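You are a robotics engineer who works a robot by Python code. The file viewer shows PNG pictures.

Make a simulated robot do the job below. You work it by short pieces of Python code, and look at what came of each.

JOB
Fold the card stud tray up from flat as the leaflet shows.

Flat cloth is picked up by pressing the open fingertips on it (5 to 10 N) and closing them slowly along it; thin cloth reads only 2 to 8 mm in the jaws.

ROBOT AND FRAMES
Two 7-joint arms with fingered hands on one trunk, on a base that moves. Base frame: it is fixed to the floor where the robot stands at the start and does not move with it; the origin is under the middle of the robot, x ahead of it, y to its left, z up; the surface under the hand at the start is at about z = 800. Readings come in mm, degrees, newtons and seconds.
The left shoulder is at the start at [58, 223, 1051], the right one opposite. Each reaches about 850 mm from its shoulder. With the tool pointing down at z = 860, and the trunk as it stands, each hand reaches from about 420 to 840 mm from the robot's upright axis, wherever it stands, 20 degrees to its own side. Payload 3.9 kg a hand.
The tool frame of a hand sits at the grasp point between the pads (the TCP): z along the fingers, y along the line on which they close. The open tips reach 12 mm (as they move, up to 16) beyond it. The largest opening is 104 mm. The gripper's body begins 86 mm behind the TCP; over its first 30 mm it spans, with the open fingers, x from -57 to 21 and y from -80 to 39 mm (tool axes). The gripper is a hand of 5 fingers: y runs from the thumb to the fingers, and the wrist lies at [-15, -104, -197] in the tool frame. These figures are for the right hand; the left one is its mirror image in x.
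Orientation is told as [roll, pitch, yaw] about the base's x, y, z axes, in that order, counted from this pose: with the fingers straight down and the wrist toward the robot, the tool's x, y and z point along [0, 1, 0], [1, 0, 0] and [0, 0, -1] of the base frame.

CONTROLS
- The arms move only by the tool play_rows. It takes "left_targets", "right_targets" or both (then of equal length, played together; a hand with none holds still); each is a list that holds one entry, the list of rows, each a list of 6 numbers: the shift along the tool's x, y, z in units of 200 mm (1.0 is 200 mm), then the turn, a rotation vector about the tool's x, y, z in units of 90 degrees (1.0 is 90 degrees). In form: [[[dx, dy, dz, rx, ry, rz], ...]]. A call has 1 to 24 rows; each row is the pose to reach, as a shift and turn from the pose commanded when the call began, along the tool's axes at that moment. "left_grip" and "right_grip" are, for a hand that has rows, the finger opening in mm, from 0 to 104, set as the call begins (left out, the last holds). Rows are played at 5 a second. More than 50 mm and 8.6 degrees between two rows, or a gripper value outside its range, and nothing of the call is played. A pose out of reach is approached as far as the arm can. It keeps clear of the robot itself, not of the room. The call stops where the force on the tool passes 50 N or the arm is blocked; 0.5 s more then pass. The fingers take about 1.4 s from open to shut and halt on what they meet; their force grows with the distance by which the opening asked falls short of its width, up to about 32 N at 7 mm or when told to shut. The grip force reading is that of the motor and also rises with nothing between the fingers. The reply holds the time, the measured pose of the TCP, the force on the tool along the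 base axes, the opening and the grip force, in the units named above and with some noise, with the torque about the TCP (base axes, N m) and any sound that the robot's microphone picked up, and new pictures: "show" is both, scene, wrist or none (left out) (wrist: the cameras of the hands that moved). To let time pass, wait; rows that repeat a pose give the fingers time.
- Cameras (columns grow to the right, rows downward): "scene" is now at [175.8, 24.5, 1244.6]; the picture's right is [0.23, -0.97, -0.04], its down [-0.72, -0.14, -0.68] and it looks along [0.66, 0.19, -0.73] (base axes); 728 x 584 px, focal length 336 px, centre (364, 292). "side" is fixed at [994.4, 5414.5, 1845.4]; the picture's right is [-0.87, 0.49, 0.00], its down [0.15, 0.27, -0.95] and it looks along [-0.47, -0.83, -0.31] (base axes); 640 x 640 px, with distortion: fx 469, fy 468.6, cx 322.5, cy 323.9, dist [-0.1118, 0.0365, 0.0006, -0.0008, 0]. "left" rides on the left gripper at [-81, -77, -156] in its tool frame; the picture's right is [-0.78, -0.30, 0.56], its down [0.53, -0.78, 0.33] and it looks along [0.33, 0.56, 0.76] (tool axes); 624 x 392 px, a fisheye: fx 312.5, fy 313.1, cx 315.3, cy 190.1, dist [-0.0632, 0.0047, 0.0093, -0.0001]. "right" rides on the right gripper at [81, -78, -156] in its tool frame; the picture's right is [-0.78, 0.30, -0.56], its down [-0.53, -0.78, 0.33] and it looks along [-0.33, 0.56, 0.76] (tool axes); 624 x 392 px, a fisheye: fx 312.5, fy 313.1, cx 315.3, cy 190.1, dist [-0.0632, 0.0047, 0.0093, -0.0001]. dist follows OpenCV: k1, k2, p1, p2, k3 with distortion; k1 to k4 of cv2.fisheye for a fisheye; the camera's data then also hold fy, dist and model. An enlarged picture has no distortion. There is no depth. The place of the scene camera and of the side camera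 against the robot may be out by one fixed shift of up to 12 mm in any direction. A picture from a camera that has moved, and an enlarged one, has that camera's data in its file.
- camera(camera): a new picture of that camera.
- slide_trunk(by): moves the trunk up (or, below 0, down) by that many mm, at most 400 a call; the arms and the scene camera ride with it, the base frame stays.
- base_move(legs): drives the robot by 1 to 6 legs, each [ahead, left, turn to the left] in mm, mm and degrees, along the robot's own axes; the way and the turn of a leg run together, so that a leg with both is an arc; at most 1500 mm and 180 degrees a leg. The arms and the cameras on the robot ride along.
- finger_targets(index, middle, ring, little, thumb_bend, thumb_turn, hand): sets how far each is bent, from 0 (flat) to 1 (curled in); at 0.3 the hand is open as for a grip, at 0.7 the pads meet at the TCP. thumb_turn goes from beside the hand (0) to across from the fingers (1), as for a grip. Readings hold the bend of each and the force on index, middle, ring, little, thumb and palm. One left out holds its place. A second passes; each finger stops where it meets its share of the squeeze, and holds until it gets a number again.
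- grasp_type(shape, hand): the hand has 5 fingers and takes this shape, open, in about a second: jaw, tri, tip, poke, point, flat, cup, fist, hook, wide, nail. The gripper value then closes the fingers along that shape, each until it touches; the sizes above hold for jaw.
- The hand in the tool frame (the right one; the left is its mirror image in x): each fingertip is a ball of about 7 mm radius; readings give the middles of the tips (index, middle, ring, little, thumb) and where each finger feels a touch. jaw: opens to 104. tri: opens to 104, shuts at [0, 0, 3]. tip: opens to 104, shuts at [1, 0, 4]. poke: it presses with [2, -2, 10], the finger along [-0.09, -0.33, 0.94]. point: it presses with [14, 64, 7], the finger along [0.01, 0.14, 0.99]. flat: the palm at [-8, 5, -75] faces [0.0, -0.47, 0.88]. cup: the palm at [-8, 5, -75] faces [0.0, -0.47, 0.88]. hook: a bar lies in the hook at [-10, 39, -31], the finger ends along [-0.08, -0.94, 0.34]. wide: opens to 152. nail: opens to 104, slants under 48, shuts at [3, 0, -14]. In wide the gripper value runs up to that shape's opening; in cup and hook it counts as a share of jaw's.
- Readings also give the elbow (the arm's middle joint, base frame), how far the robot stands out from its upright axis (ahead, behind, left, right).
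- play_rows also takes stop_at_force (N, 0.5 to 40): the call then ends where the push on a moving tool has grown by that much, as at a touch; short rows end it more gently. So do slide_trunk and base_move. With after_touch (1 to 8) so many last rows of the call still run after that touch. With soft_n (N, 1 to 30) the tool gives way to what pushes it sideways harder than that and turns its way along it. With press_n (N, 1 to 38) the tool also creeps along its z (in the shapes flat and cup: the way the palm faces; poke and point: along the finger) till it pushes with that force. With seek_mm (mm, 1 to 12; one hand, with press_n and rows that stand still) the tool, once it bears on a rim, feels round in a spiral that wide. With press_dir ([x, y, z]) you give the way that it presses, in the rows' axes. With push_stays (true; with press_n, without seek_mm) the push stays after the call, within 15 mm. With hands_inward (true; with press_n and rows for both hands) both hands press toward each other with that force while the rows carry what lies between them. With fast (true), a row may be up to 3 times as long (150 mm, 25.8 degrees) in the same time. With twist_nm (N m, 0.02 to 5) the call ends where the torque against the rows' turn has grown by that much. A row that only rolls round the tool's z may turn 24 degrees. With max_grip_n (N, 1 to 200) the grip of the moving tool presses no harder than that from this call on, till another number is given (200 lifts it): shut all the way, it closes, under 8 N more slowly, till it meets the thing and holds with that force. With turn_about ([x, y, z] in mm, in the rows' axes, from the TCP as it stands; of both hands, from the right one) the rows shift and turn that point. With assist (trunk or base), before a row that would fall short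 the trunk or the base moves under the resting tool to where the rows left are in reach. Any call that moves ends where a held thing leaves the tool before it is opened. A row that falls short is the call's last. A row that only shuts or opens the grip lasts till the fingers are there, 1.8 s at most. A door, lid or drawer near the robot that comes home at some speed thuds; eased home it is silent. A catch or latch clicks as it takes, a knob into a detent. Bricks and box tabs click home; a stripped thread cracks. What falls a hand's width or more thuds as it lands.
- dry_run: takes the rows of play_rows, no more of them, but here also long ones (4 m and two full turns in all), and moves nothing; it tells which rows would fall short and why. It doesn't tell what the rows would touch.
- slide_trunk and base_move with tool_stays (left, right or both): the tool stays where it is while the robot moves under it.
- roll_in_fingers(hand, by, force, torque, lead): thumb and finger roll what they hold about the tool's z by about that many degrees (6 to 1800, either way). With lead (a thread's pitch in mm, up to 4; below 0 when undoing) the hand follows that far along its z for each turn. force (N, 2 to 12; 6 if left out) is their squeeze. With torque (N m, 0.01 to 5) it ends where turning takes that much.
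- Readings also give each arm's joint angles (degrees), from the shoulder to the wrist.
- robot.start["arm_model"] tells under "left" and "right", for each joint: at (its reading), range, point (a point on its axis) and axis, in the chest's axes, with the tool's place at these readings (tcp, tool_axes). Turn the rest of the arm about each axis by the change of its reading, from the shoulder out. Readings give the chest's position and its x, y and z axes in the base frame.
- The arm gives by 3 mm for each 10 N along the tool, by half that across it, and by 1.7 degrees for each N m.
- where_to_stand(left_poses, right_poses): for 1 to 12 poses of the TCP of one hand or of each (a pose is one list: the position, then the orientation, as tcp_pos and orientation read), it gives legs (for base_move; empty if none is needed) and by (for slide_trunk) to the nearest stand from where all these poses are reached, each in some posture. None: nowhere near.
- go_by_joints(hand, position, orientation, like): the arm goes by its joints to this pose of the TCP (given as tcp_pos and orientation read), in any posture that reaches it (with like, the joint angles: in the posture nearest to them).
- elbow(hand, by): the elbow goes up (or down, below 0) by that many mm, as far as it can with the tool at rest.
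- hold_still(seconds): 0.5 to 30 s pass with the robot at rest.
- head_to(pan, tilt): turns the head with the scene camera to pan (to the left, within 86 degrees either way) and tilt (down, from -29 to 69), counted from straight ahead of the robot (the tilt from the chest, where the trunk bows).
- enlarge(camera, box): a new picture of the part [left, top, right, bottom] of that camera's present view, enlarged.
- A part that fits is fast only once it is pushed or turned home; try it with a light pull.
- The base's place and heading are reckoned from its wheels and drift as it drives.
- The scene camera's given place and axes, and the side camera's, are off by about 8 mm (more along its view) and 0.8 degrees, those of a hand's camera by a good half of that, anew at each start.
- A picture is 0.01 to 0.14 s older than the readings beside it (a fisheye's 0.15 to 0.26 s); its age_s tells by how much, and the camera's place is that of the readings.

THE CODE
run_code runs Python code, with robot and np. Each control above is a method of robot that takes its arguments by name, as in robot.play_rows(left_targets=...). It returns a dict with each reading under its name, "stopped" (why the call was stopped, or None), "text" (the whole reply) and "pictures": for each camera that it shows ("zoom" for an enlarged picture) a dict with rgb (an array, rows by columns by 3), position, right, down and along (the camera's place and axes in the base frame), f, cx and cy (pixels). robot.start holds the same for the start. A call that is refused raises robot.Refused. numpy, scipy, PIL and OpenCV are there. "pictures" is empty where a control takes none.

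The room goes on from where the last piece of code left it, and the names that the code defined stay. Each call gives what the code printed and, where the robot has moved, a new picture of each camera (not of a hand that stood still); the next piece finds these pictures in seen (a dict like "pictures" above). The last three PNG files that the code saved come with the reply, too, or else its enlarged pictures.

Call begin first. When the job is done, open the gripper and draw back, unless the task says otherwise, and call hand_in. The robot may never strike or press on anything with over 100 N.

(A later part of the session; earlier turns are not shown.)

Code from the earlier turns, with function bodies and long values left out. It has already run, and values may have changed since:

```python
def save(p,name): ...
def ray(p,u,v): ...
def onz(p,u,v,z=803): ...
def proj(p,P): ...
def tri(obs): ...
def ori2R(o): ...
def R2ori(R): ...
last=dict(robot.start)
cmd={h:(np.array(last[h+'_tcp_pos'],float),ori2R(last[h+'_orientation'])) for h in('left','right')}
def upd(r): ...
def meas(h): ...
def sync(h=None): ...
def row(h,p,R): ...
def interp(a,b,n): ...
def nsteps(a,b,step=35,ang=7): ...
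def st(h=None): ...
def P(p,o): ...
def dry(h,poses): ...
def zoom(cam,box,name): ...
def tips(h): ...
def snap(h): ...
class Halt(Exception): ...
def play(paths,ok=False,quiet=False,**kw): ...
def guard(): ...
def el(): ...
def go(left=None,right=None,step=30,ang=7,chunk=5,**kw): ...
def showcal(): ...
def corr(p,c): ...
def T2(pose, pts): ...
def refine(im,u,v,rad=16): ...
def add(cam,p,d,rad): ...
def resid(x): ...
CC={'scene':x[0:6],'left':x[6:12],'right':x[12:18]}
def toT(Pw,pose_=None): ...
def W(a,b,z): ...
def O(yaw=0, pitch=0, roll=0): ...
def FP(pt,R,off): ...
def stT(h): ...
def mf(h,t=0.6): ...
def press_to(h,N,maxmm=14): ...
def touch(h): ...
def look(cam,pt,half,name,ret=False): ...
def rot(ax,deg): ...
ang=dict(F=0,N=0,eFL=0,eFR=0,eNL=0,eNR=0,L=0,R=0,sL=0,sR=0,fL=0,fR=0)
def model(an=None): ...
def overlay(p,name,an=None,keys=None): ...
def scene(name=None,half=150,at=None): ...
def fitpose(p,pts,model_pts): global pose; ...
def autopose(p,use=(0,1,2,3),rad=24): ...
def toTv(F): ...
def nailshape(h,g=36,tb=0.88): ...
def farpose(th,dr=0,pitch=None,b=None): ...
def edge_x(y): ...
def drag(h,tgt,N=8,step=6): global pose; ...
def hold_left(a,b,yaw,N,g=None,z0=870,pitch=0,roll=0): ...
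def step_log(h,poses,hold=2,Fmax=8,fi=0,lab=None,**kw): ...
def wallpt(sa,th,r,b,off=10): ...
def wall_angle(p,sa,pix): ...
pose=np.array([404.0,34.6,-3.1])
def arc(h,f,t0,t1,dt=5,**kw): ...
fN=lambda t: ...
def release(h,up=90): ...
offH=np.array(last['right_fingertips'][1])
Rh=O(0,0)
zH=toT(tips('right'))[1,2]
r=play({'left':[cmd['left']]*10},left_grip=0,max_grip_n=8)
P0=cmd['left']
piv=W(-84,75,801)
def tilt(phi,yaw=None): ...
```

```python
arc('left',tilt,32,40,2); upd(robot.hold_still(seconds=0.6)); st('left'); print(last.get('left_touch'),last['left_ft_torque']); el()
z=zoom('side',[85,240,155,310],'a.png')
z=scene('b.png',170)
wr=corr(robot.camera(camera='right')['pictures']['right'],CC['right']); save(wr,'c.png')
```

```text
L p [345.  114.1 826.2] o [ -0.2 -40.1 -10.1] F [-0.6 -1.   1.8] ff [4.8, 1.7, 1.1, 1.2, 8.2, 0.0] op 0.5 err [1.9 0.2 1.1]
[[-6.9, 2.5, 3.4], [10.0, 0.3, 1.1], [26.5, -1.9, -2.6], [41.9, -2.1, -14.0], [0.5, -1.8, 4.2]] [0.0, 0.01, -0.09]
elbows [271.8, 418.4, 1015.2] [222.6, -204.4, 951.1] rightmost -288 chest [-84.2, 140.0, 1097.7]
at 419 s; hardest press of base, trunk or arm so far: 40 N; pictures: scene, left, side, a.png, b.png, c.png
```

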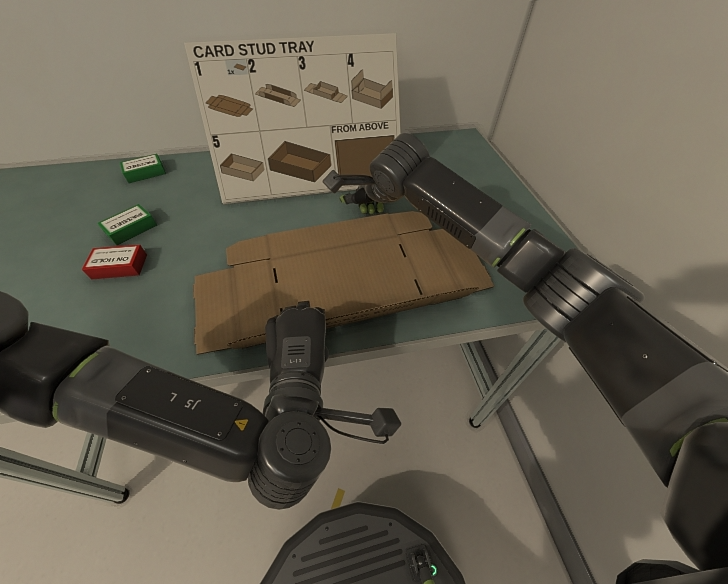

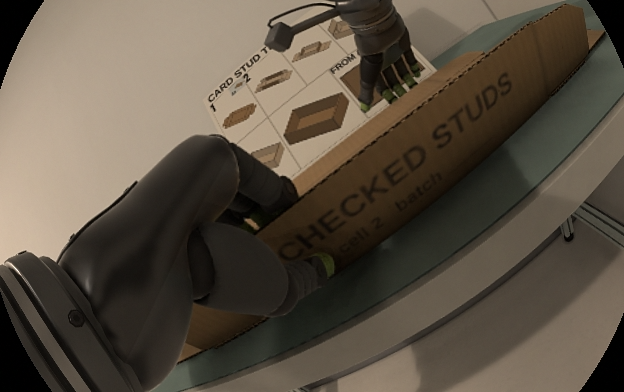

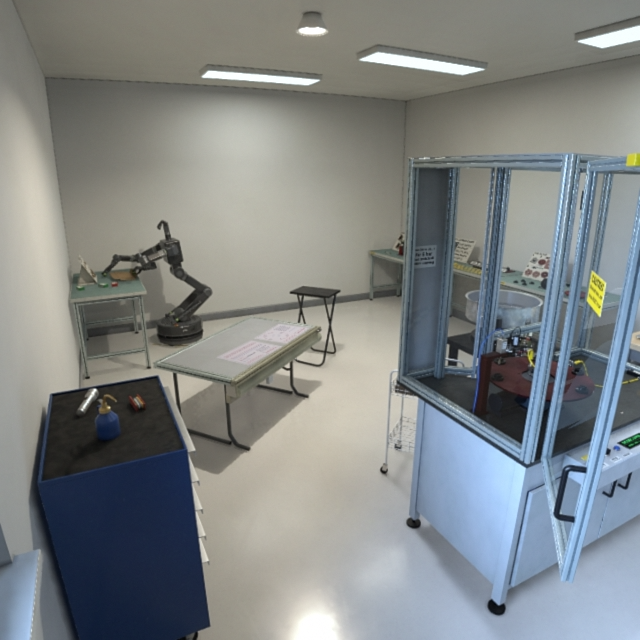

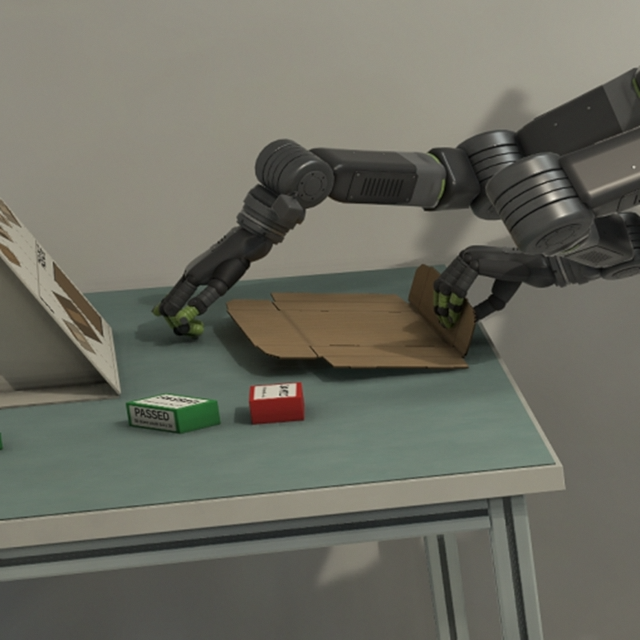

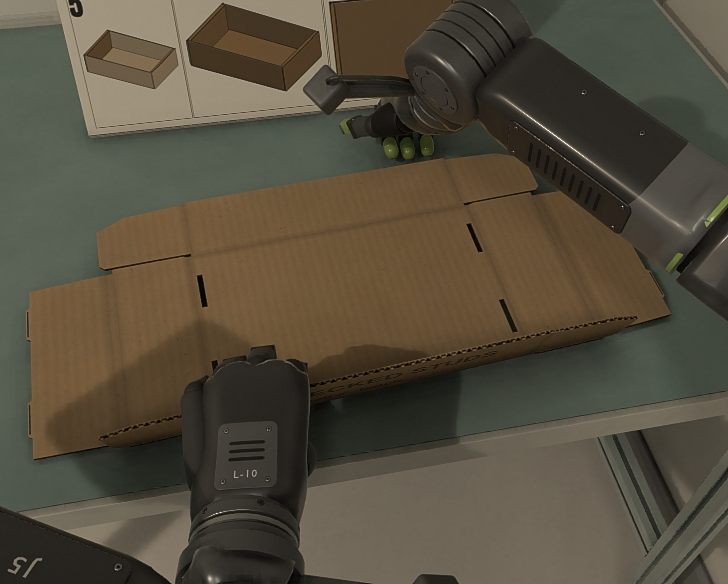

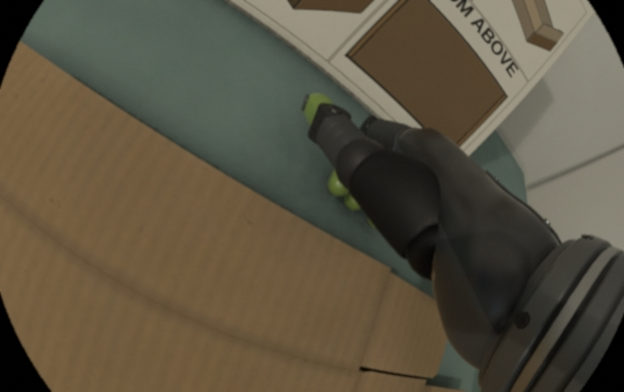

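```python
for q in [((443,160),(392,268)),((465,204),(361,369))]:
    X,e=tri([(z,*q[0]),(wr,*q[1])]); print(toT(X),e)
XR=tri([(z,443,160),(wr,392,268)])[0]
print(toT(onz(z,184,202,XR[2])), toT(onz(z,34,458,803)),toT(onz(z,670,316,803)))
for i in range(2): upd(robot.finger_targets(hand='right',thumb_bend=0.9,thumb_turn=0.0))
upd(robot.hold_still(seconds=0.6)); print(last['right_fingertips']); print(toT(tips('right')))
```

```text
[ 145.4 -105.9  831.6] [2.4, 2.4]
[  85.8 -111.6  824.8] [1.0, 1.0]
[128.7 142.4 831.6] [-95.4 262.7 803. ] [ -62.5 -253.9  803. ]
[[7.9, 33.0, -16.8], [-10.0, 36.9, -10.7], [-28.7, 31.1, -15.6], [-54.0, 72.7, -33.3], [57.5, 39.3, -52.8]]
[[ 185.   -62.9  816.5]
 [ 188.8  -80.8  810.4]
 [ 183.   -99.5  815.3]
 [ 224.7 -124.9  832.7]
 [ 191.5  -13.4  852.6]]
at 422 s; hardest press of base, trunk or arm so far: 40 N; pictures: scene, right, side
```

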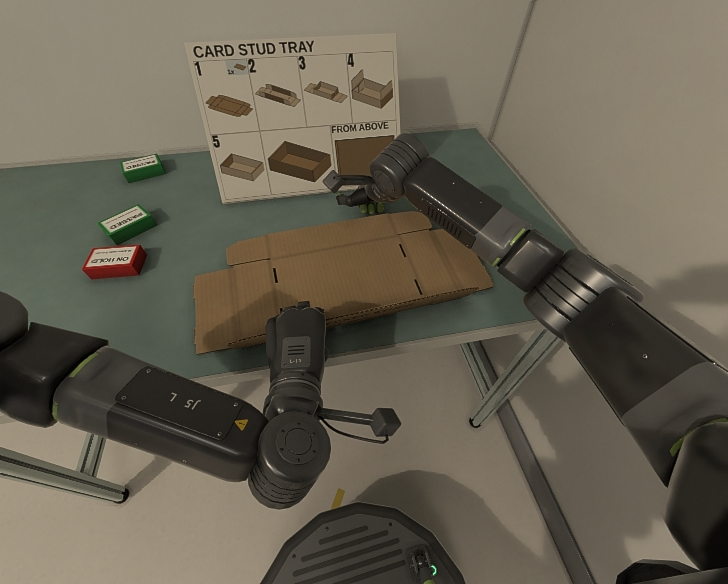

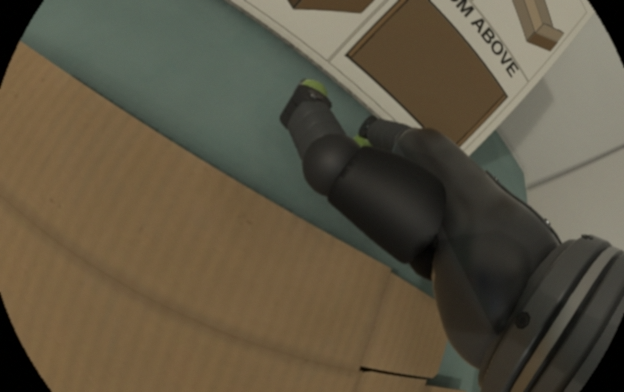

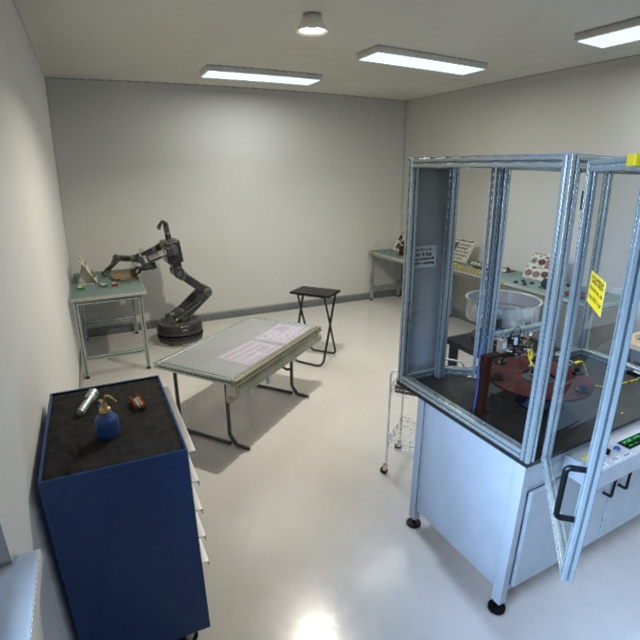

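```python
poseOld=pose.copy(); R_left0=O(0,0)
tiltposes=[tilt(t) for t in np.arange(39,29,-1.5)]
c=W(-4.1,9.3,0); pose=np.array([c[0],c[1],pose[2]+3.7]); print(pose)
Rh=O(0,0)
go(right=FP(W(165,-72,zH+2),Rh,offH),step=6,stop_at_force=2.5)
go(right=FP(W(130,-72,zH+2),Rh,offH),step=3,stop_at_force=2.5); print(toT(tips('right')),last['right_finger forces'])
play({'left':tiltposes}); upd(robot.hold_still(seconds=0.6)); print(last['right_finger forces'],last.get('right_touch'))
z=zoom('side',[85,240,155,310],'a.png')
z=scene('b.png',170)
```

```text
[436.6  42.5   1.6]
[[ 126.6  -56.   817.5]
 [ 129.5  -73.9  811. ]
 [ 124.2  -93.   815.7]
 [ 165.4 -118.1  833.2]
 [ 132.4   -6.6  853.3]] [0.8, 0.0, 1.1, 0.0, 0.1, 0.0]
[0.4, 0.0, 0.2, 0.0, 0.0, 0.0] [[10.9, 48.0, -38.8], None, None, None, None]
at 429 s; hardest press of base, trunk or arm so far: 40 N; pictures: scene, right, left, side, a.png, b.png
```

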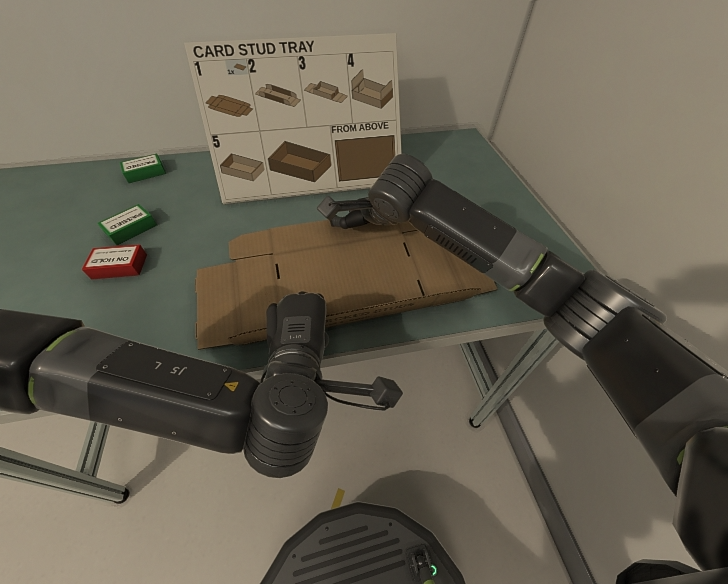

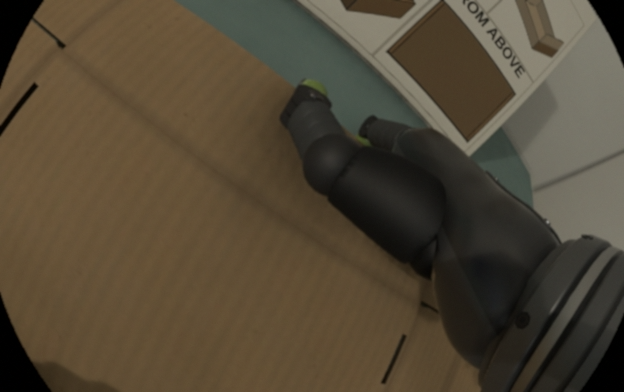

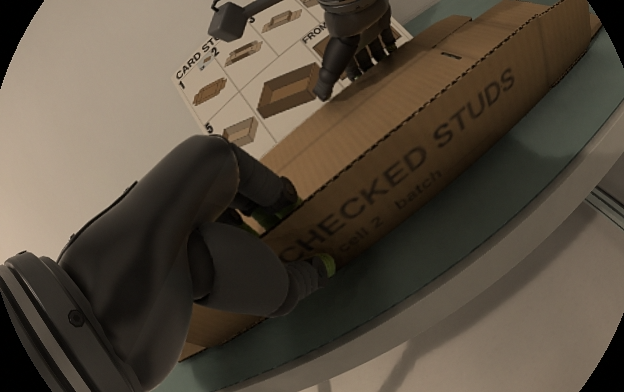

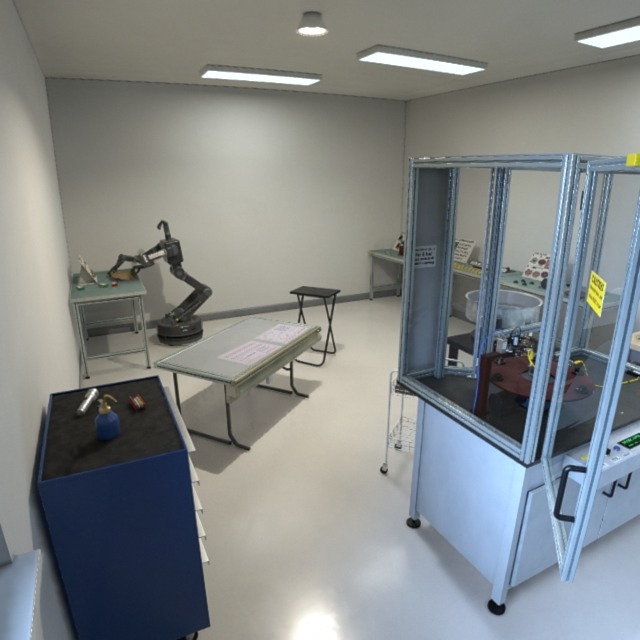

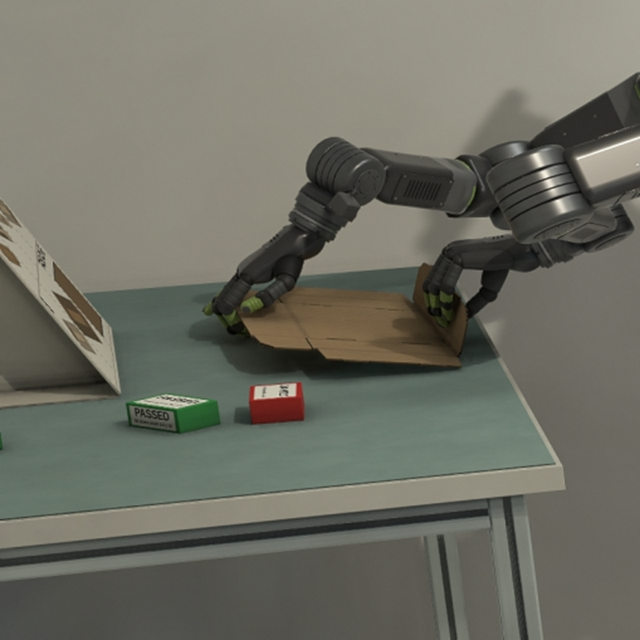

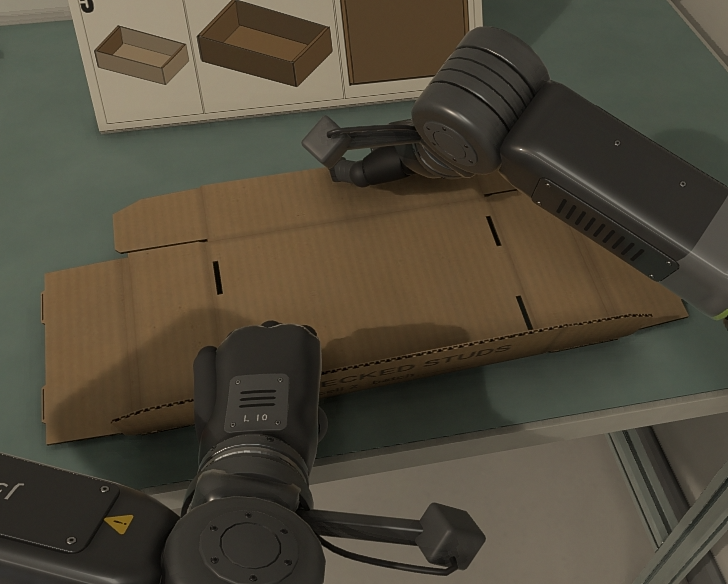

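```python
play({'left':[cmd['left']]*6},left_grip=50,max_grip_n=200)
p,R=cmd['left']
go(left=(p-R[:,2]*40+[0,0,15],R),step=8,stop_at_force=3)
p,R=cmd['left']; go(left=(p+[0,20,50],R)); 
go(left=(W(-30,90,920),O(-45,10)),chunk=3); el()
z=zoom('side',[85,240,155,310],'a.png')
z=scene('b.png',170); overlay(z,'c.png')
print(last['right_finger forces'],last.get('right_touch'))
```

```text
elbows [235.0, 524.1, 1138.5] [202.0, -228.3, 935.6] rightmost -311 chest [-82.8, 139.7, 1097.2]
[0.3, 0.1, 0.0, 0.1, 0.1, 0.1] [[10.9, 48.0, -38.8], None, None, None, None]
at 437 s; hardest press of base, trunk or arm so far: 40 N; pictures: scene, left, side, a.png, b.png, c.png
```

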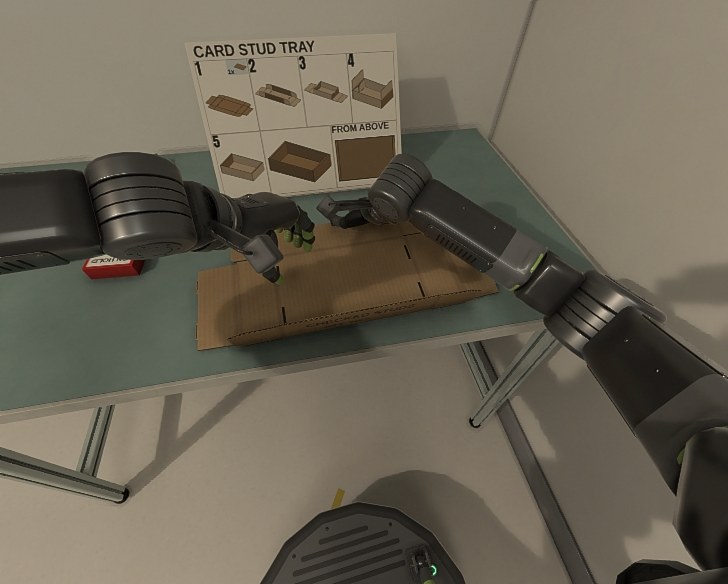

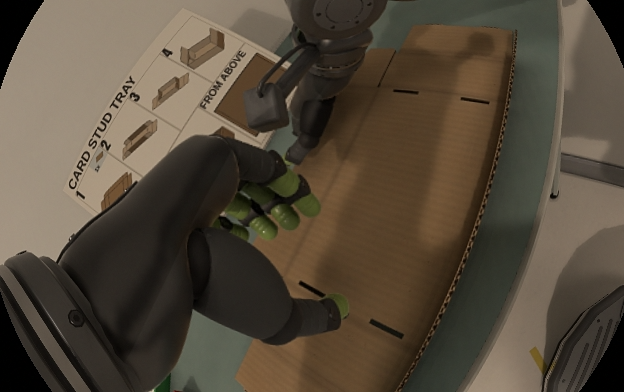

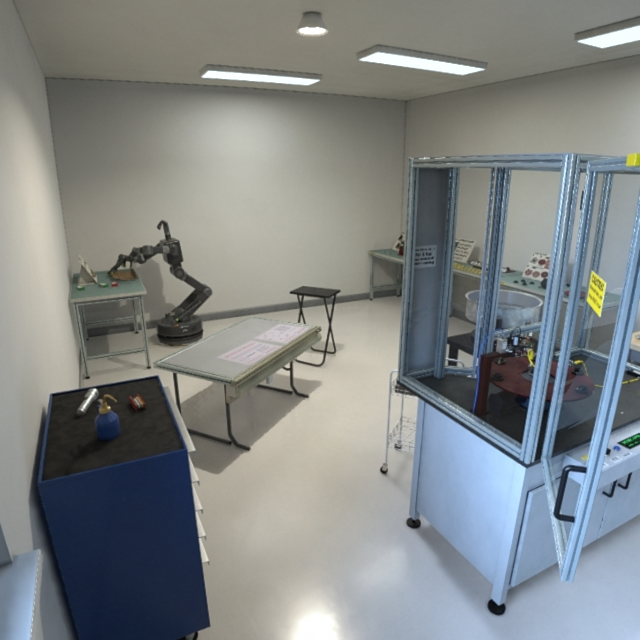

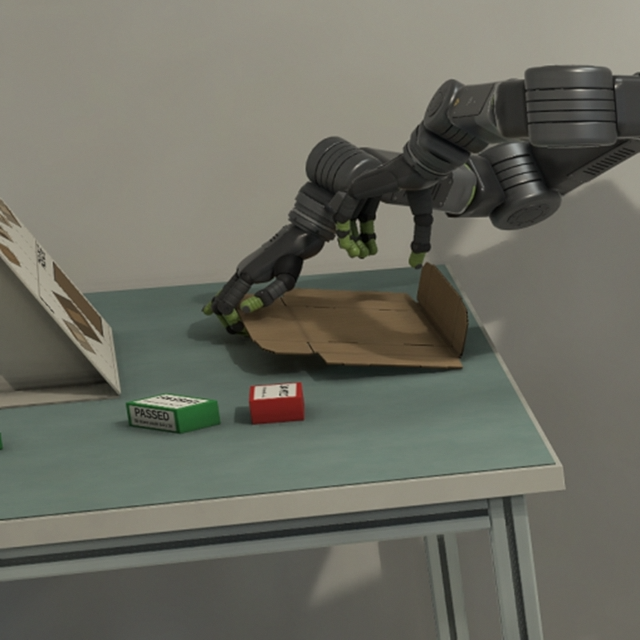

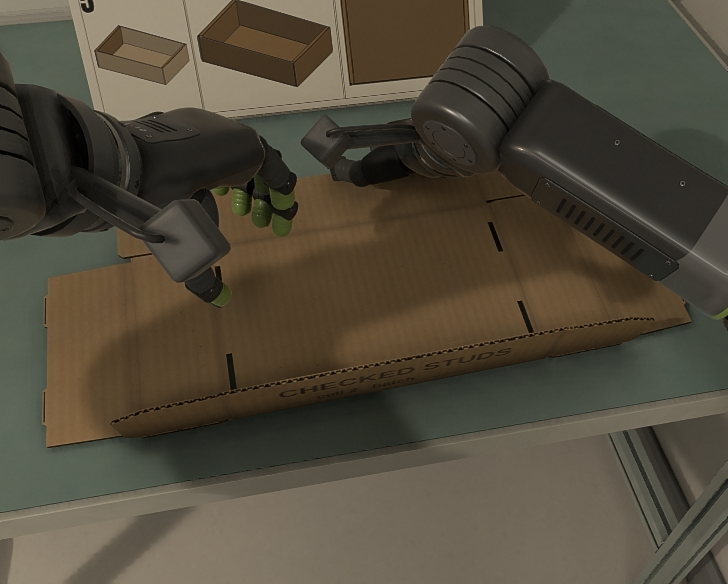

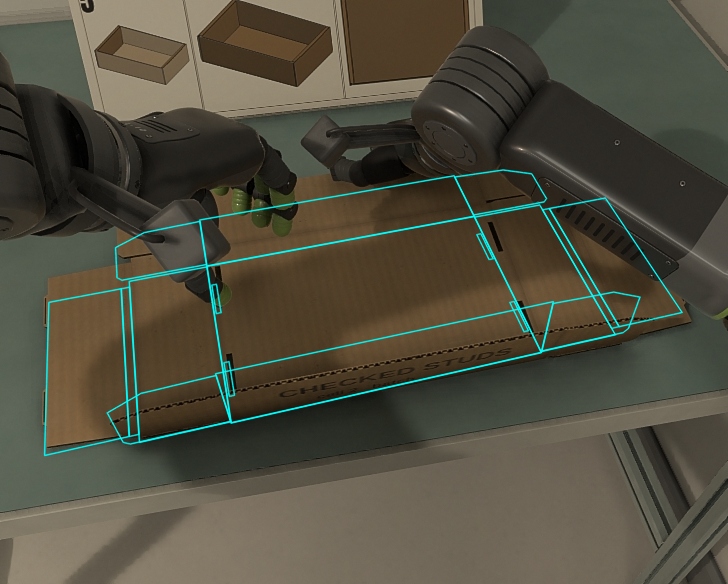

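```python
tipW=cmd['right'][0]+cmd['right'][1]@offH
fitpose(z,[(48,446),(691,322)],np.array([[-76,259.5,803.5],[-76,-259.5,803.5]]))
print(toT(tipW))
go(right=FP(W(130,-75,zH+8),O(0,-15),offH),step=3,ang=3); print(toT(tips('right')),last['right_finger forces'])
go(left=(W(-18,130,900),O(-85,1)),left_grip=85,chunk=3)
go(left=(W(-18,90,845),O(-85,1)),step=8,stop_at_force=3)
go(left=(W(-18,50,845),O(-85,1)),step=8,stop_at_force=3); el()
z=zoom('side',[85,240,155,310],'a.png')
z=scene('b.png',170)
```

```text
pose [434.6  37.5  -0.4] res [ 0.   0.5 -0.  -0.5]
[134.5 -62.3 809. ]
[[ 127.2  -57.5  824. ]
 [ 129.8  -75.8  816.9]
 [ 125.4  -93.9  823.7]
 [ 170.2 -119.9  829.3]
 [ 142.9   -7.9  856.9]] [0.2, 0.0, 0.0, 0.1, 0.0, 0.0]
elbows [266.9, 453.7, 1084.3] [228.5, -207.2, 967.4] rightmost -290 chest [-83.6, 138.9, 1099.8]
at 449 s; hardest press of base, trunk or arm so far: 40 N; pictures: scene, right, left, side, a.png, b.png
```

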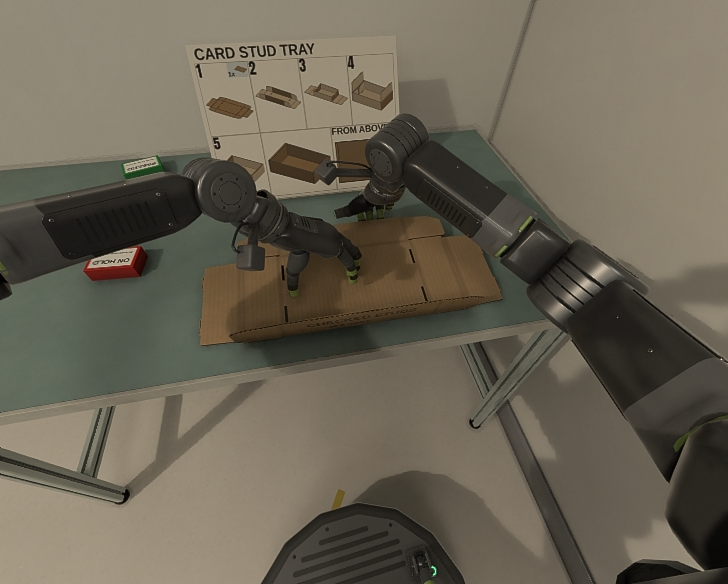

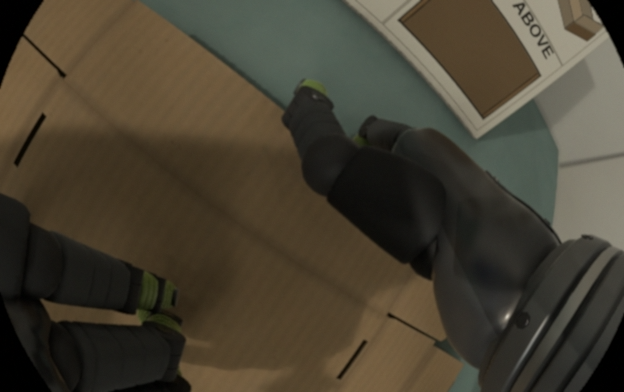

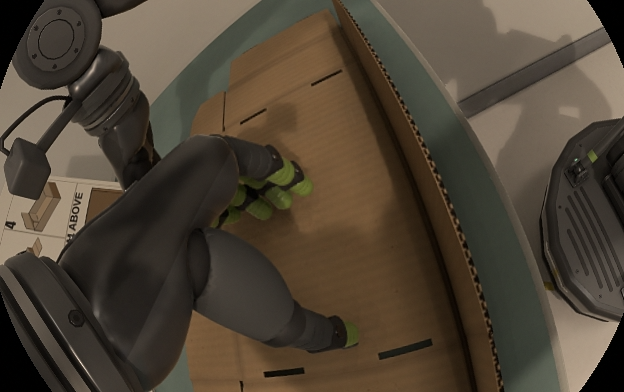

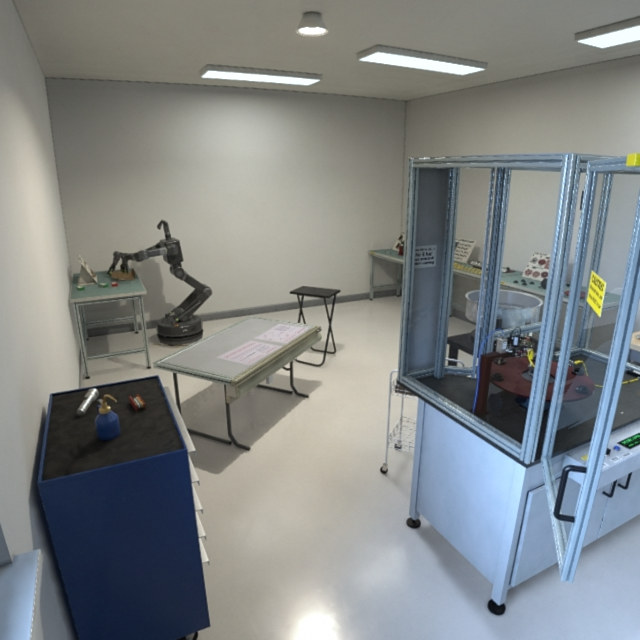

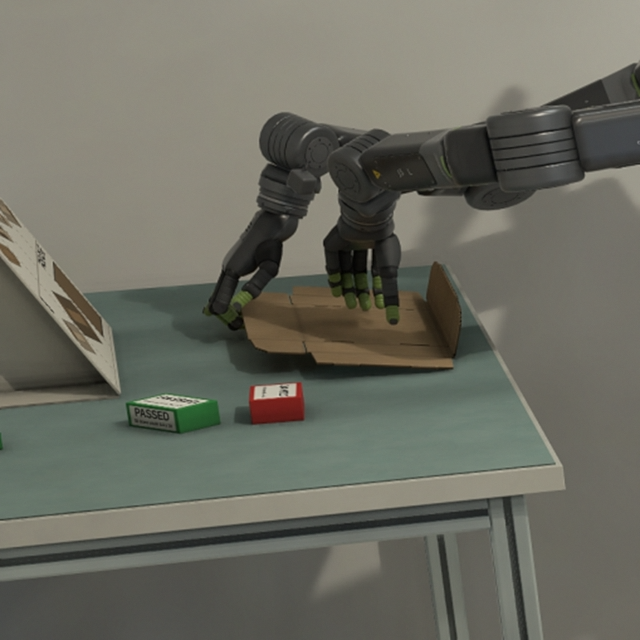

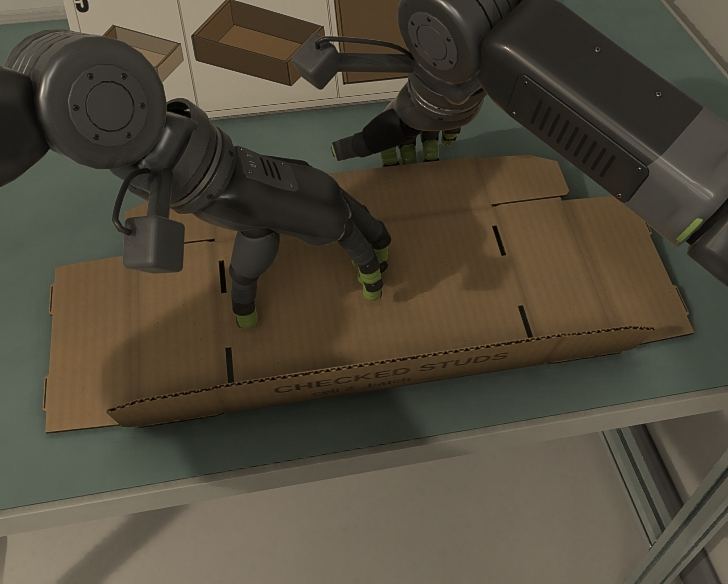

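```python
fitpose(z,[(46,432),(694,332)],np.array([[-76,259.5,803.5],[-76,-259.5,803.5]]))
print(toT(tips('right')))
go(left=(W(-16,50,840),O(-85,1)),step=3,ang=2)
go(left=(W(-16,50,812),O(-85,1)),step=2,stop_at_force=12)
r=play({'left':[cmd['left']]*15},press_n=30,push_stays=True); print('hold',toT(meas('left')[0]),last['left_contact_force'],last['left_finger forces'])
print(toT(tips('right')),last['right_finger forces'],r.get('right_touch'),last['right_contact_force'])
z=zoom('side',[85,240,155,310],'a.png')
z=scene('b.png',170); ang['F']=25; overlay(z,'c.png')
```

```text
pose [432.7  31.9  -3.1] res [-0.  -0.4  0.   0.4]
[[ 131.3  -46.3  823.6]
 [ 134.8  -64.5  816.5]
 [ 131.2  -82.7  823.3]
 [ 177.1 -106.7  828.9]
 [ 144.8    3.3  856.8]]
STOPPED: stopped in row 14 (left hand): the force on the tool changed by as much as was asked; the commanded pose now lies on the row's lin
hold [-12.5  46.1 813.2] [-0.6, 0.6, 29.2] [2.3, 8.9, 0.1, 0.0, 18.7, 0.1]
[[ 133.5  -46.5  818.3]
 [ 133.8  -64.1  812.7]
 [ 131.1  -83.2  818.2]
 [ 176.3 -106.3  824.5]
 [ 144.3    3.6  852.8]] [3.2, 0.0, 2.2, 0.1, 0.0, 0.1] [[7.9, 31.4, -19.1], None, [-29.5, 29.2, -18.5], None, None] [-1.1, 1.7, -6.6]
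at 457 s; hardest press of base, trunk or arm so far: 40 N; pictures: scene, right, left, side, a.png, b.png, c.png
```

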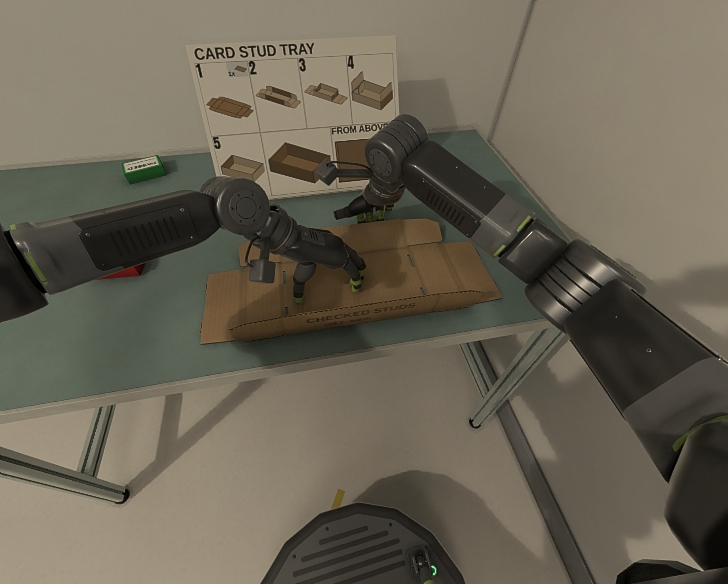

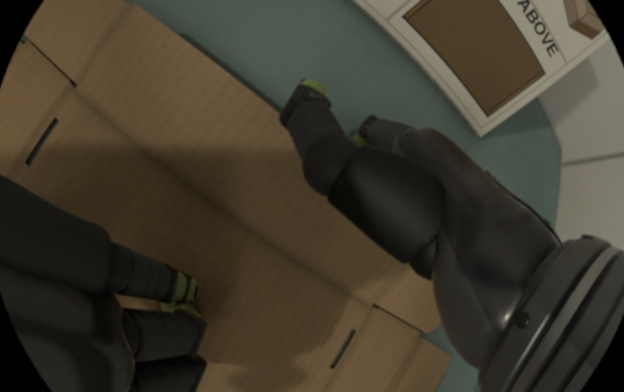

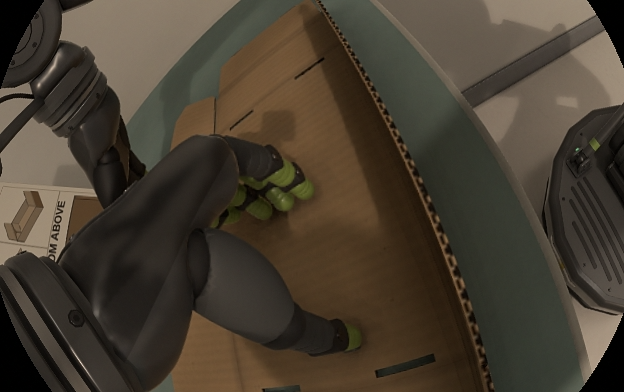

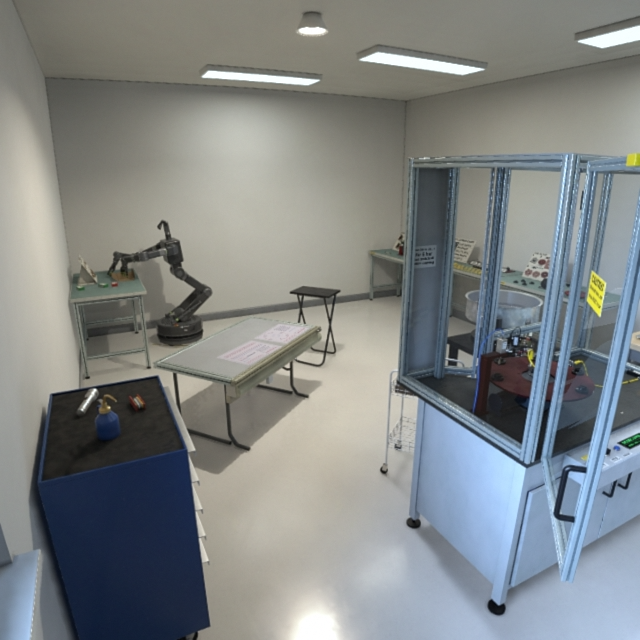

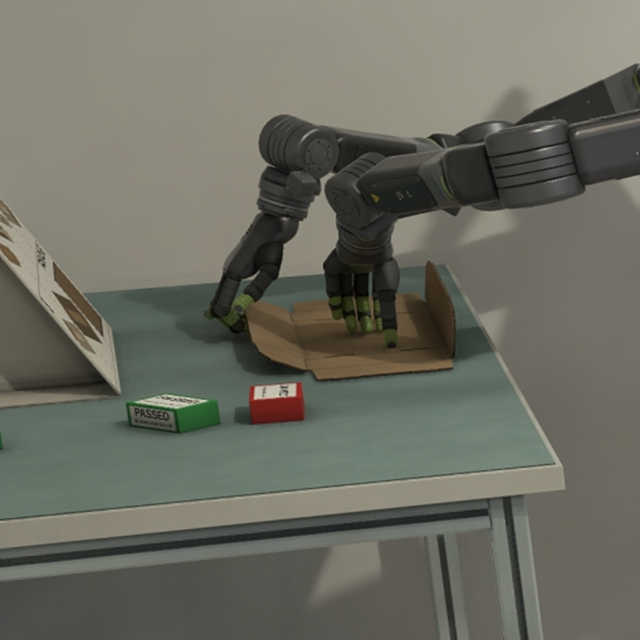

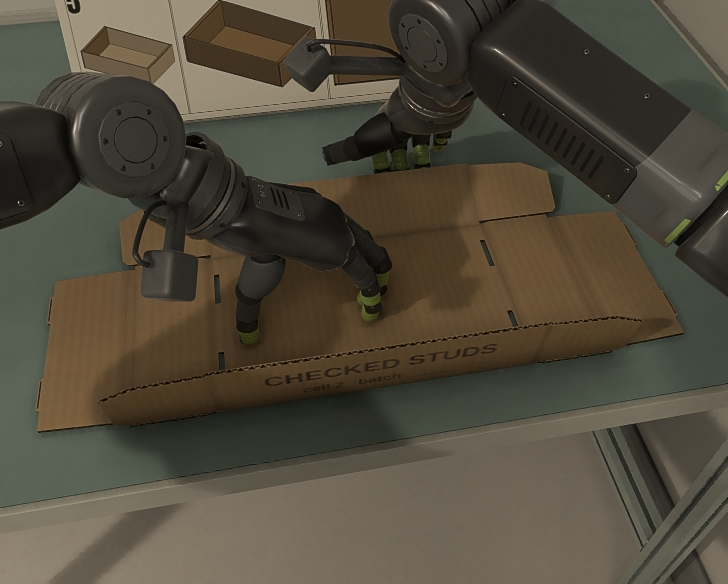

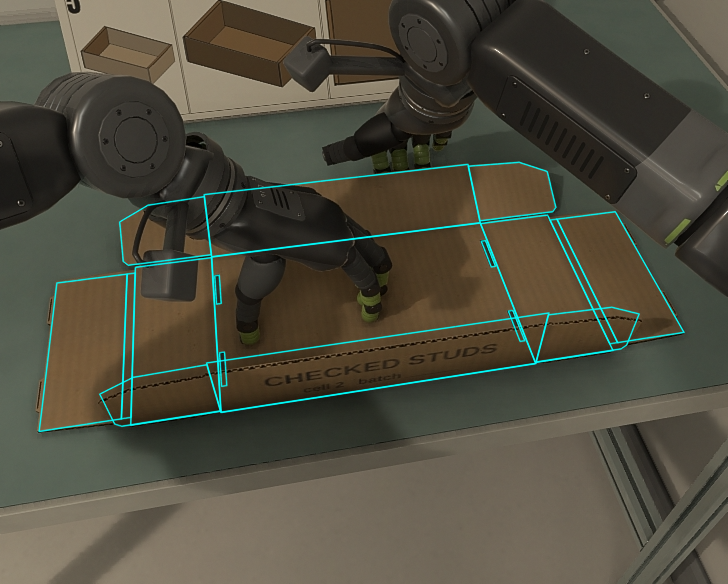

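```python
offI=np.array([7.9,33,-16.8])
fF=lambda t,b=None:FP(wallpt(1,t,50,(-48-max(0,t-34)*0.3) if b is None else b,8.5),O(0,-15),offI)
ths=[36,42,50,58,66,74,82,90,97,104]
step_log('right',[fF(t) for t in ths],Fmax=12,fi=0,lab=ths,hold=1)
z=zoom('side',[85,240,155,310],'a.png')
z=scene('b.png',170); ang['F']=100; overlay(z,'c.png')
```

```text
36 tip [129.  -47.6 822.2] F [ 3.4  1.8 -5.3] ff [2.9, 0.0, 3.2, 0.1, 0.1, 0.0] t [[8.7, 30.8, -18.6], [-28.0, 30.9, -17.7]] | other [-3.2 -1.4 29.4]
42 tip [127.1 -49.6 826.7] F [ 2.5  2.2 -5.8] ff [2.7, 0.0, 3.5, 0.0, 0.0, 0.0] t [[9.2, 31.7, -19.2], [-27.5, 29.5, -18.6]] | other [-2.1 -0.2 29.6]
50 tip [123.5 -50.3 831.6] F [ 1.9  2.8 -6.2] ff [2.8, 0.0, 3.4, 0.1, 0.1, 0.1] t [[9.0, 31.9, -19.3], [-28.5, 29.1, -17.6]] | other [-3.  -1.3 30.1]
58 tip [116.9 -53.8 839.2] F [ 3.1  1.5 -5.4] ff [2.4, 0.0, 3.4, 0.0, 0.0, 0.0] t [[9.1, 29.6, -17.6], [-27.9, 29.2, -17.2]] | other [-4.2 -1.4 29.3]
66 tip [112.7 -54.8 842.2] F [ 2.5  3.4 -4.3] ff [2.3, 0.0, 3.2, 0.0, 0.1, 0.0] t [[9.6, 29.7, -18.6], [-27.7, 28.1, -16.4]] | other [-3.3 -2.4 28.9]
74 tip [106.2 -57.1 846.2] F [ 5.5  3.7 -2.5] ff [2.2, 0.0, 3.3, 0.1, 0.1, 0.0] t [[8.4, 30.4, -17.4], [-28.2, 27.7, -15.2]] | other [-3.2 -2.3 29.9]
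82 tip [100.5 -60.3 850.4] F [ 4.   2.3 -2.9] ff [1.9, 0.0, 3.0, 0.0, 0.0, 0.0] t [[9.2, 29.8, -17.0], [-27.6, 28.0, -15.2]] | other [-3.4 -1.7 30.8]
90 tip [ 93.3 -62.7 852.2] F [ 5.7  2.4 -1.8] ff [1.8, 0.1, 3.1, 0.0, 0.0, 0.0] t [[8.2, 30.0, -16.1], [-27.7, 28.0, -14.3]] | other [-4.1 -1.2 30.5]
97 tip [ 88.4 -64.3 853.6] F [ 5.3  2.6 -0.7] ff [1.7, 0.1, 3.2, 0.0, 0.0, 0.0] t [[9.2, 30.2, -14.5], [-28.6, 28.5, -14.1]] | other [-2.3 -2.  29.2]
104 tip [ 80.7 -69.5 854.3] F [ 5.3  2.8 -1.1] ff [1.7, 0.1, 3.3, 0.0, 0.1, 0.0] t [[10.3, 29.6, -12.0], [-29.6, 28.6, -10.9]] | other [-2.8 -1.5 28.9]
at 464 s; hardest press of base, trunk or arm so far: 40 N; pictures: scene, right, side, a.png, b.png, c.png
```

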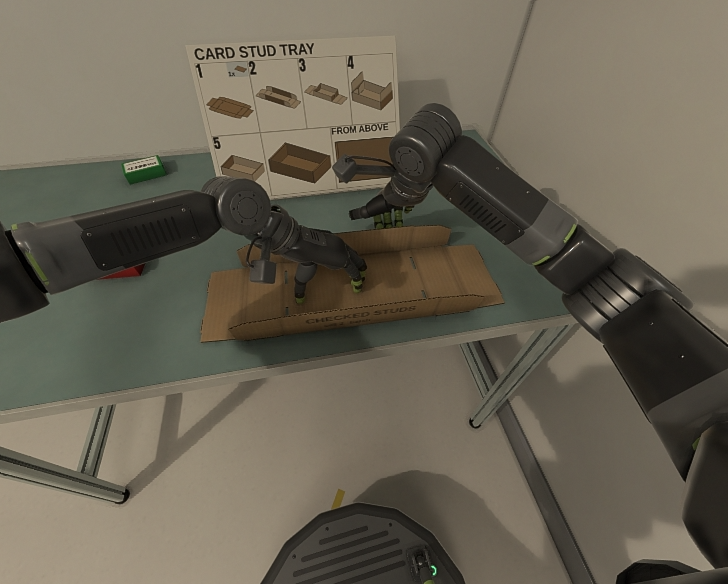

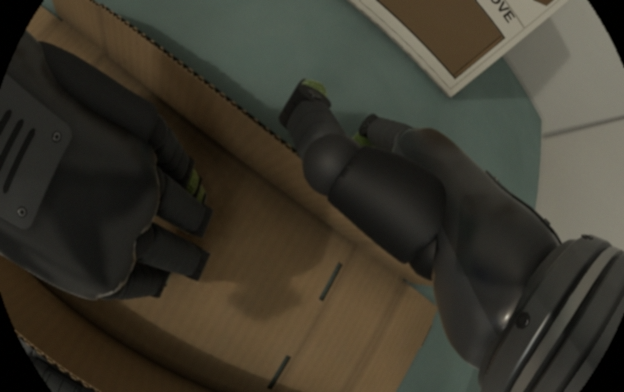

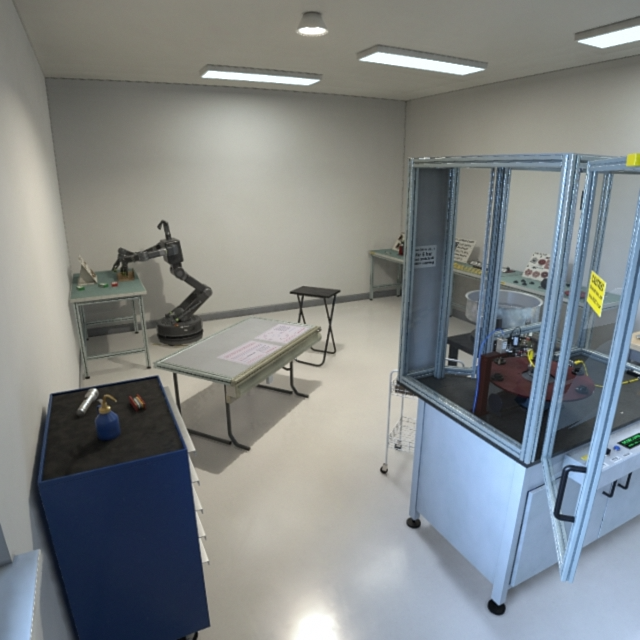

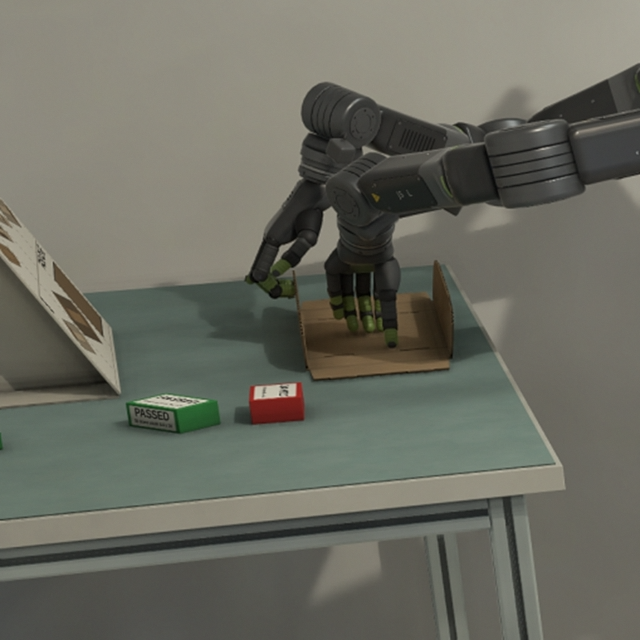

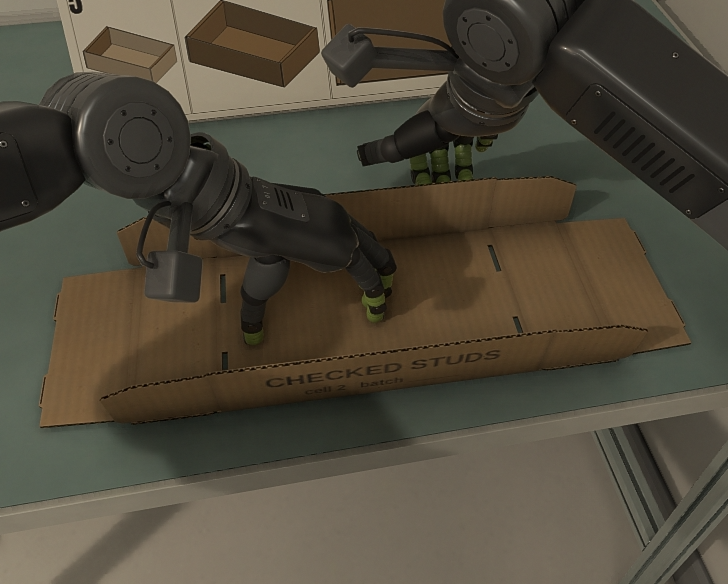

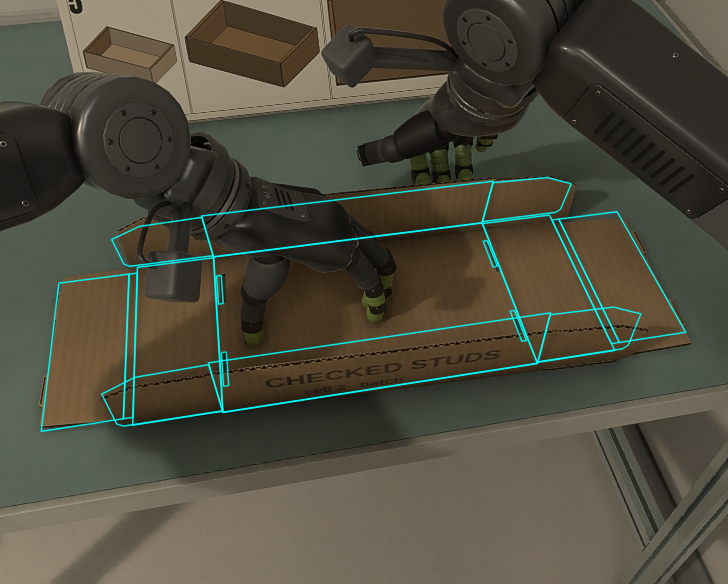

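```python
arc('right',lambda t:fF(t,-69),104,50,6)
release('left',25)
z=scene('b.png',170); autopose(z,use=(0,2),rad=22)
go(left=(W(-30,32,830),O(-87,0)),step=6,stop_at_force=3)
go(left=(W(-30,32,808),O(-87,0)),step=2,stop_at_force=3,quiet=True)
r=play({'left':[cmd['left']]*15},press_n=30,push_stays=True); print('hold',toT(meas('left')[0]),last['left_contact_force'],last['left_finger forces'])
go(right=fF(55,-58),step=8)
arc('right',lambda t:fF(t,-58),55,100,5)
ths=[106,112,118,124]
step_log('right',[fF(t,-58) for t in ths],Fmax=12,fi=0,lab=ths,hold=1)
z=zoom('side',[85,240,155,310],'a.png')
z=scene('b.png',170); ang['F']=120; overlay(z,'c.png')
```

```text
pose [428.   24.1  -4.5] res [ 0.6  7.1 -0.6 -7.1]
pose [428.2  24.8  -4.6] res [ 0.5  6.4 -0.5 -6.4]
hold [-28.9  31.6 813.7] [-3.8, 3.0, 27.5] [0.0, 14.6, 0.1, 0.0, 13.4, 0.0]
106 tip [ 80.5 -59.  850.7] F [ 5.5  0.7 -1.1] ff [1.2, 0.8, 3.1, 0.0, 0.1, 0.1] t [[12.2, 30.9, -9.2], [-8.6, 32.8, -4.6], [-30.9, 30.6, -9.2]] | other [-5.7  3.6 29.4]
112 tip [ 76.2 -57.7 851. ] F [ 6.1 -0.2  0. ] ff [1.0, 1.4, 2.8, 0.0, 0.1, 0.0] t [[12.3, 31.0, -8.7], [-8.5, 35.3, -2.7], [-30.6, 31.1, -7.8]] | other [-3.9  2.9 30.1]
118 tip [ 69.4 -60.  851.5] F [ 6.7 -0.4  0.7] ff [0.7, 2.4, 2.4, 0.0, 0.0, 0.0] t [[12.3, 29.8, -8.6], [-7.7, 35.2, -3.5], [-31.6, 30.4, -7.9]] | other [-4.9  3.7 29. ]
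124 tip [ 65.6 -58.2 849.8] F [5.3 0.4 0.1] ff [0.3, 3.3, 2.0, 0.0, 0.1, 0.0] t [[12.0, 29.4, -8.4], [-8.8, 35.8, -3.0], [-31.0, 30.1, -9.6]] | other [-2.9  3.2 30.6]
at 484 s; hardest press of base, trunk or arm so far: 40 N; pictures: scene, right, left, side, a.png, b.png, c.png
```

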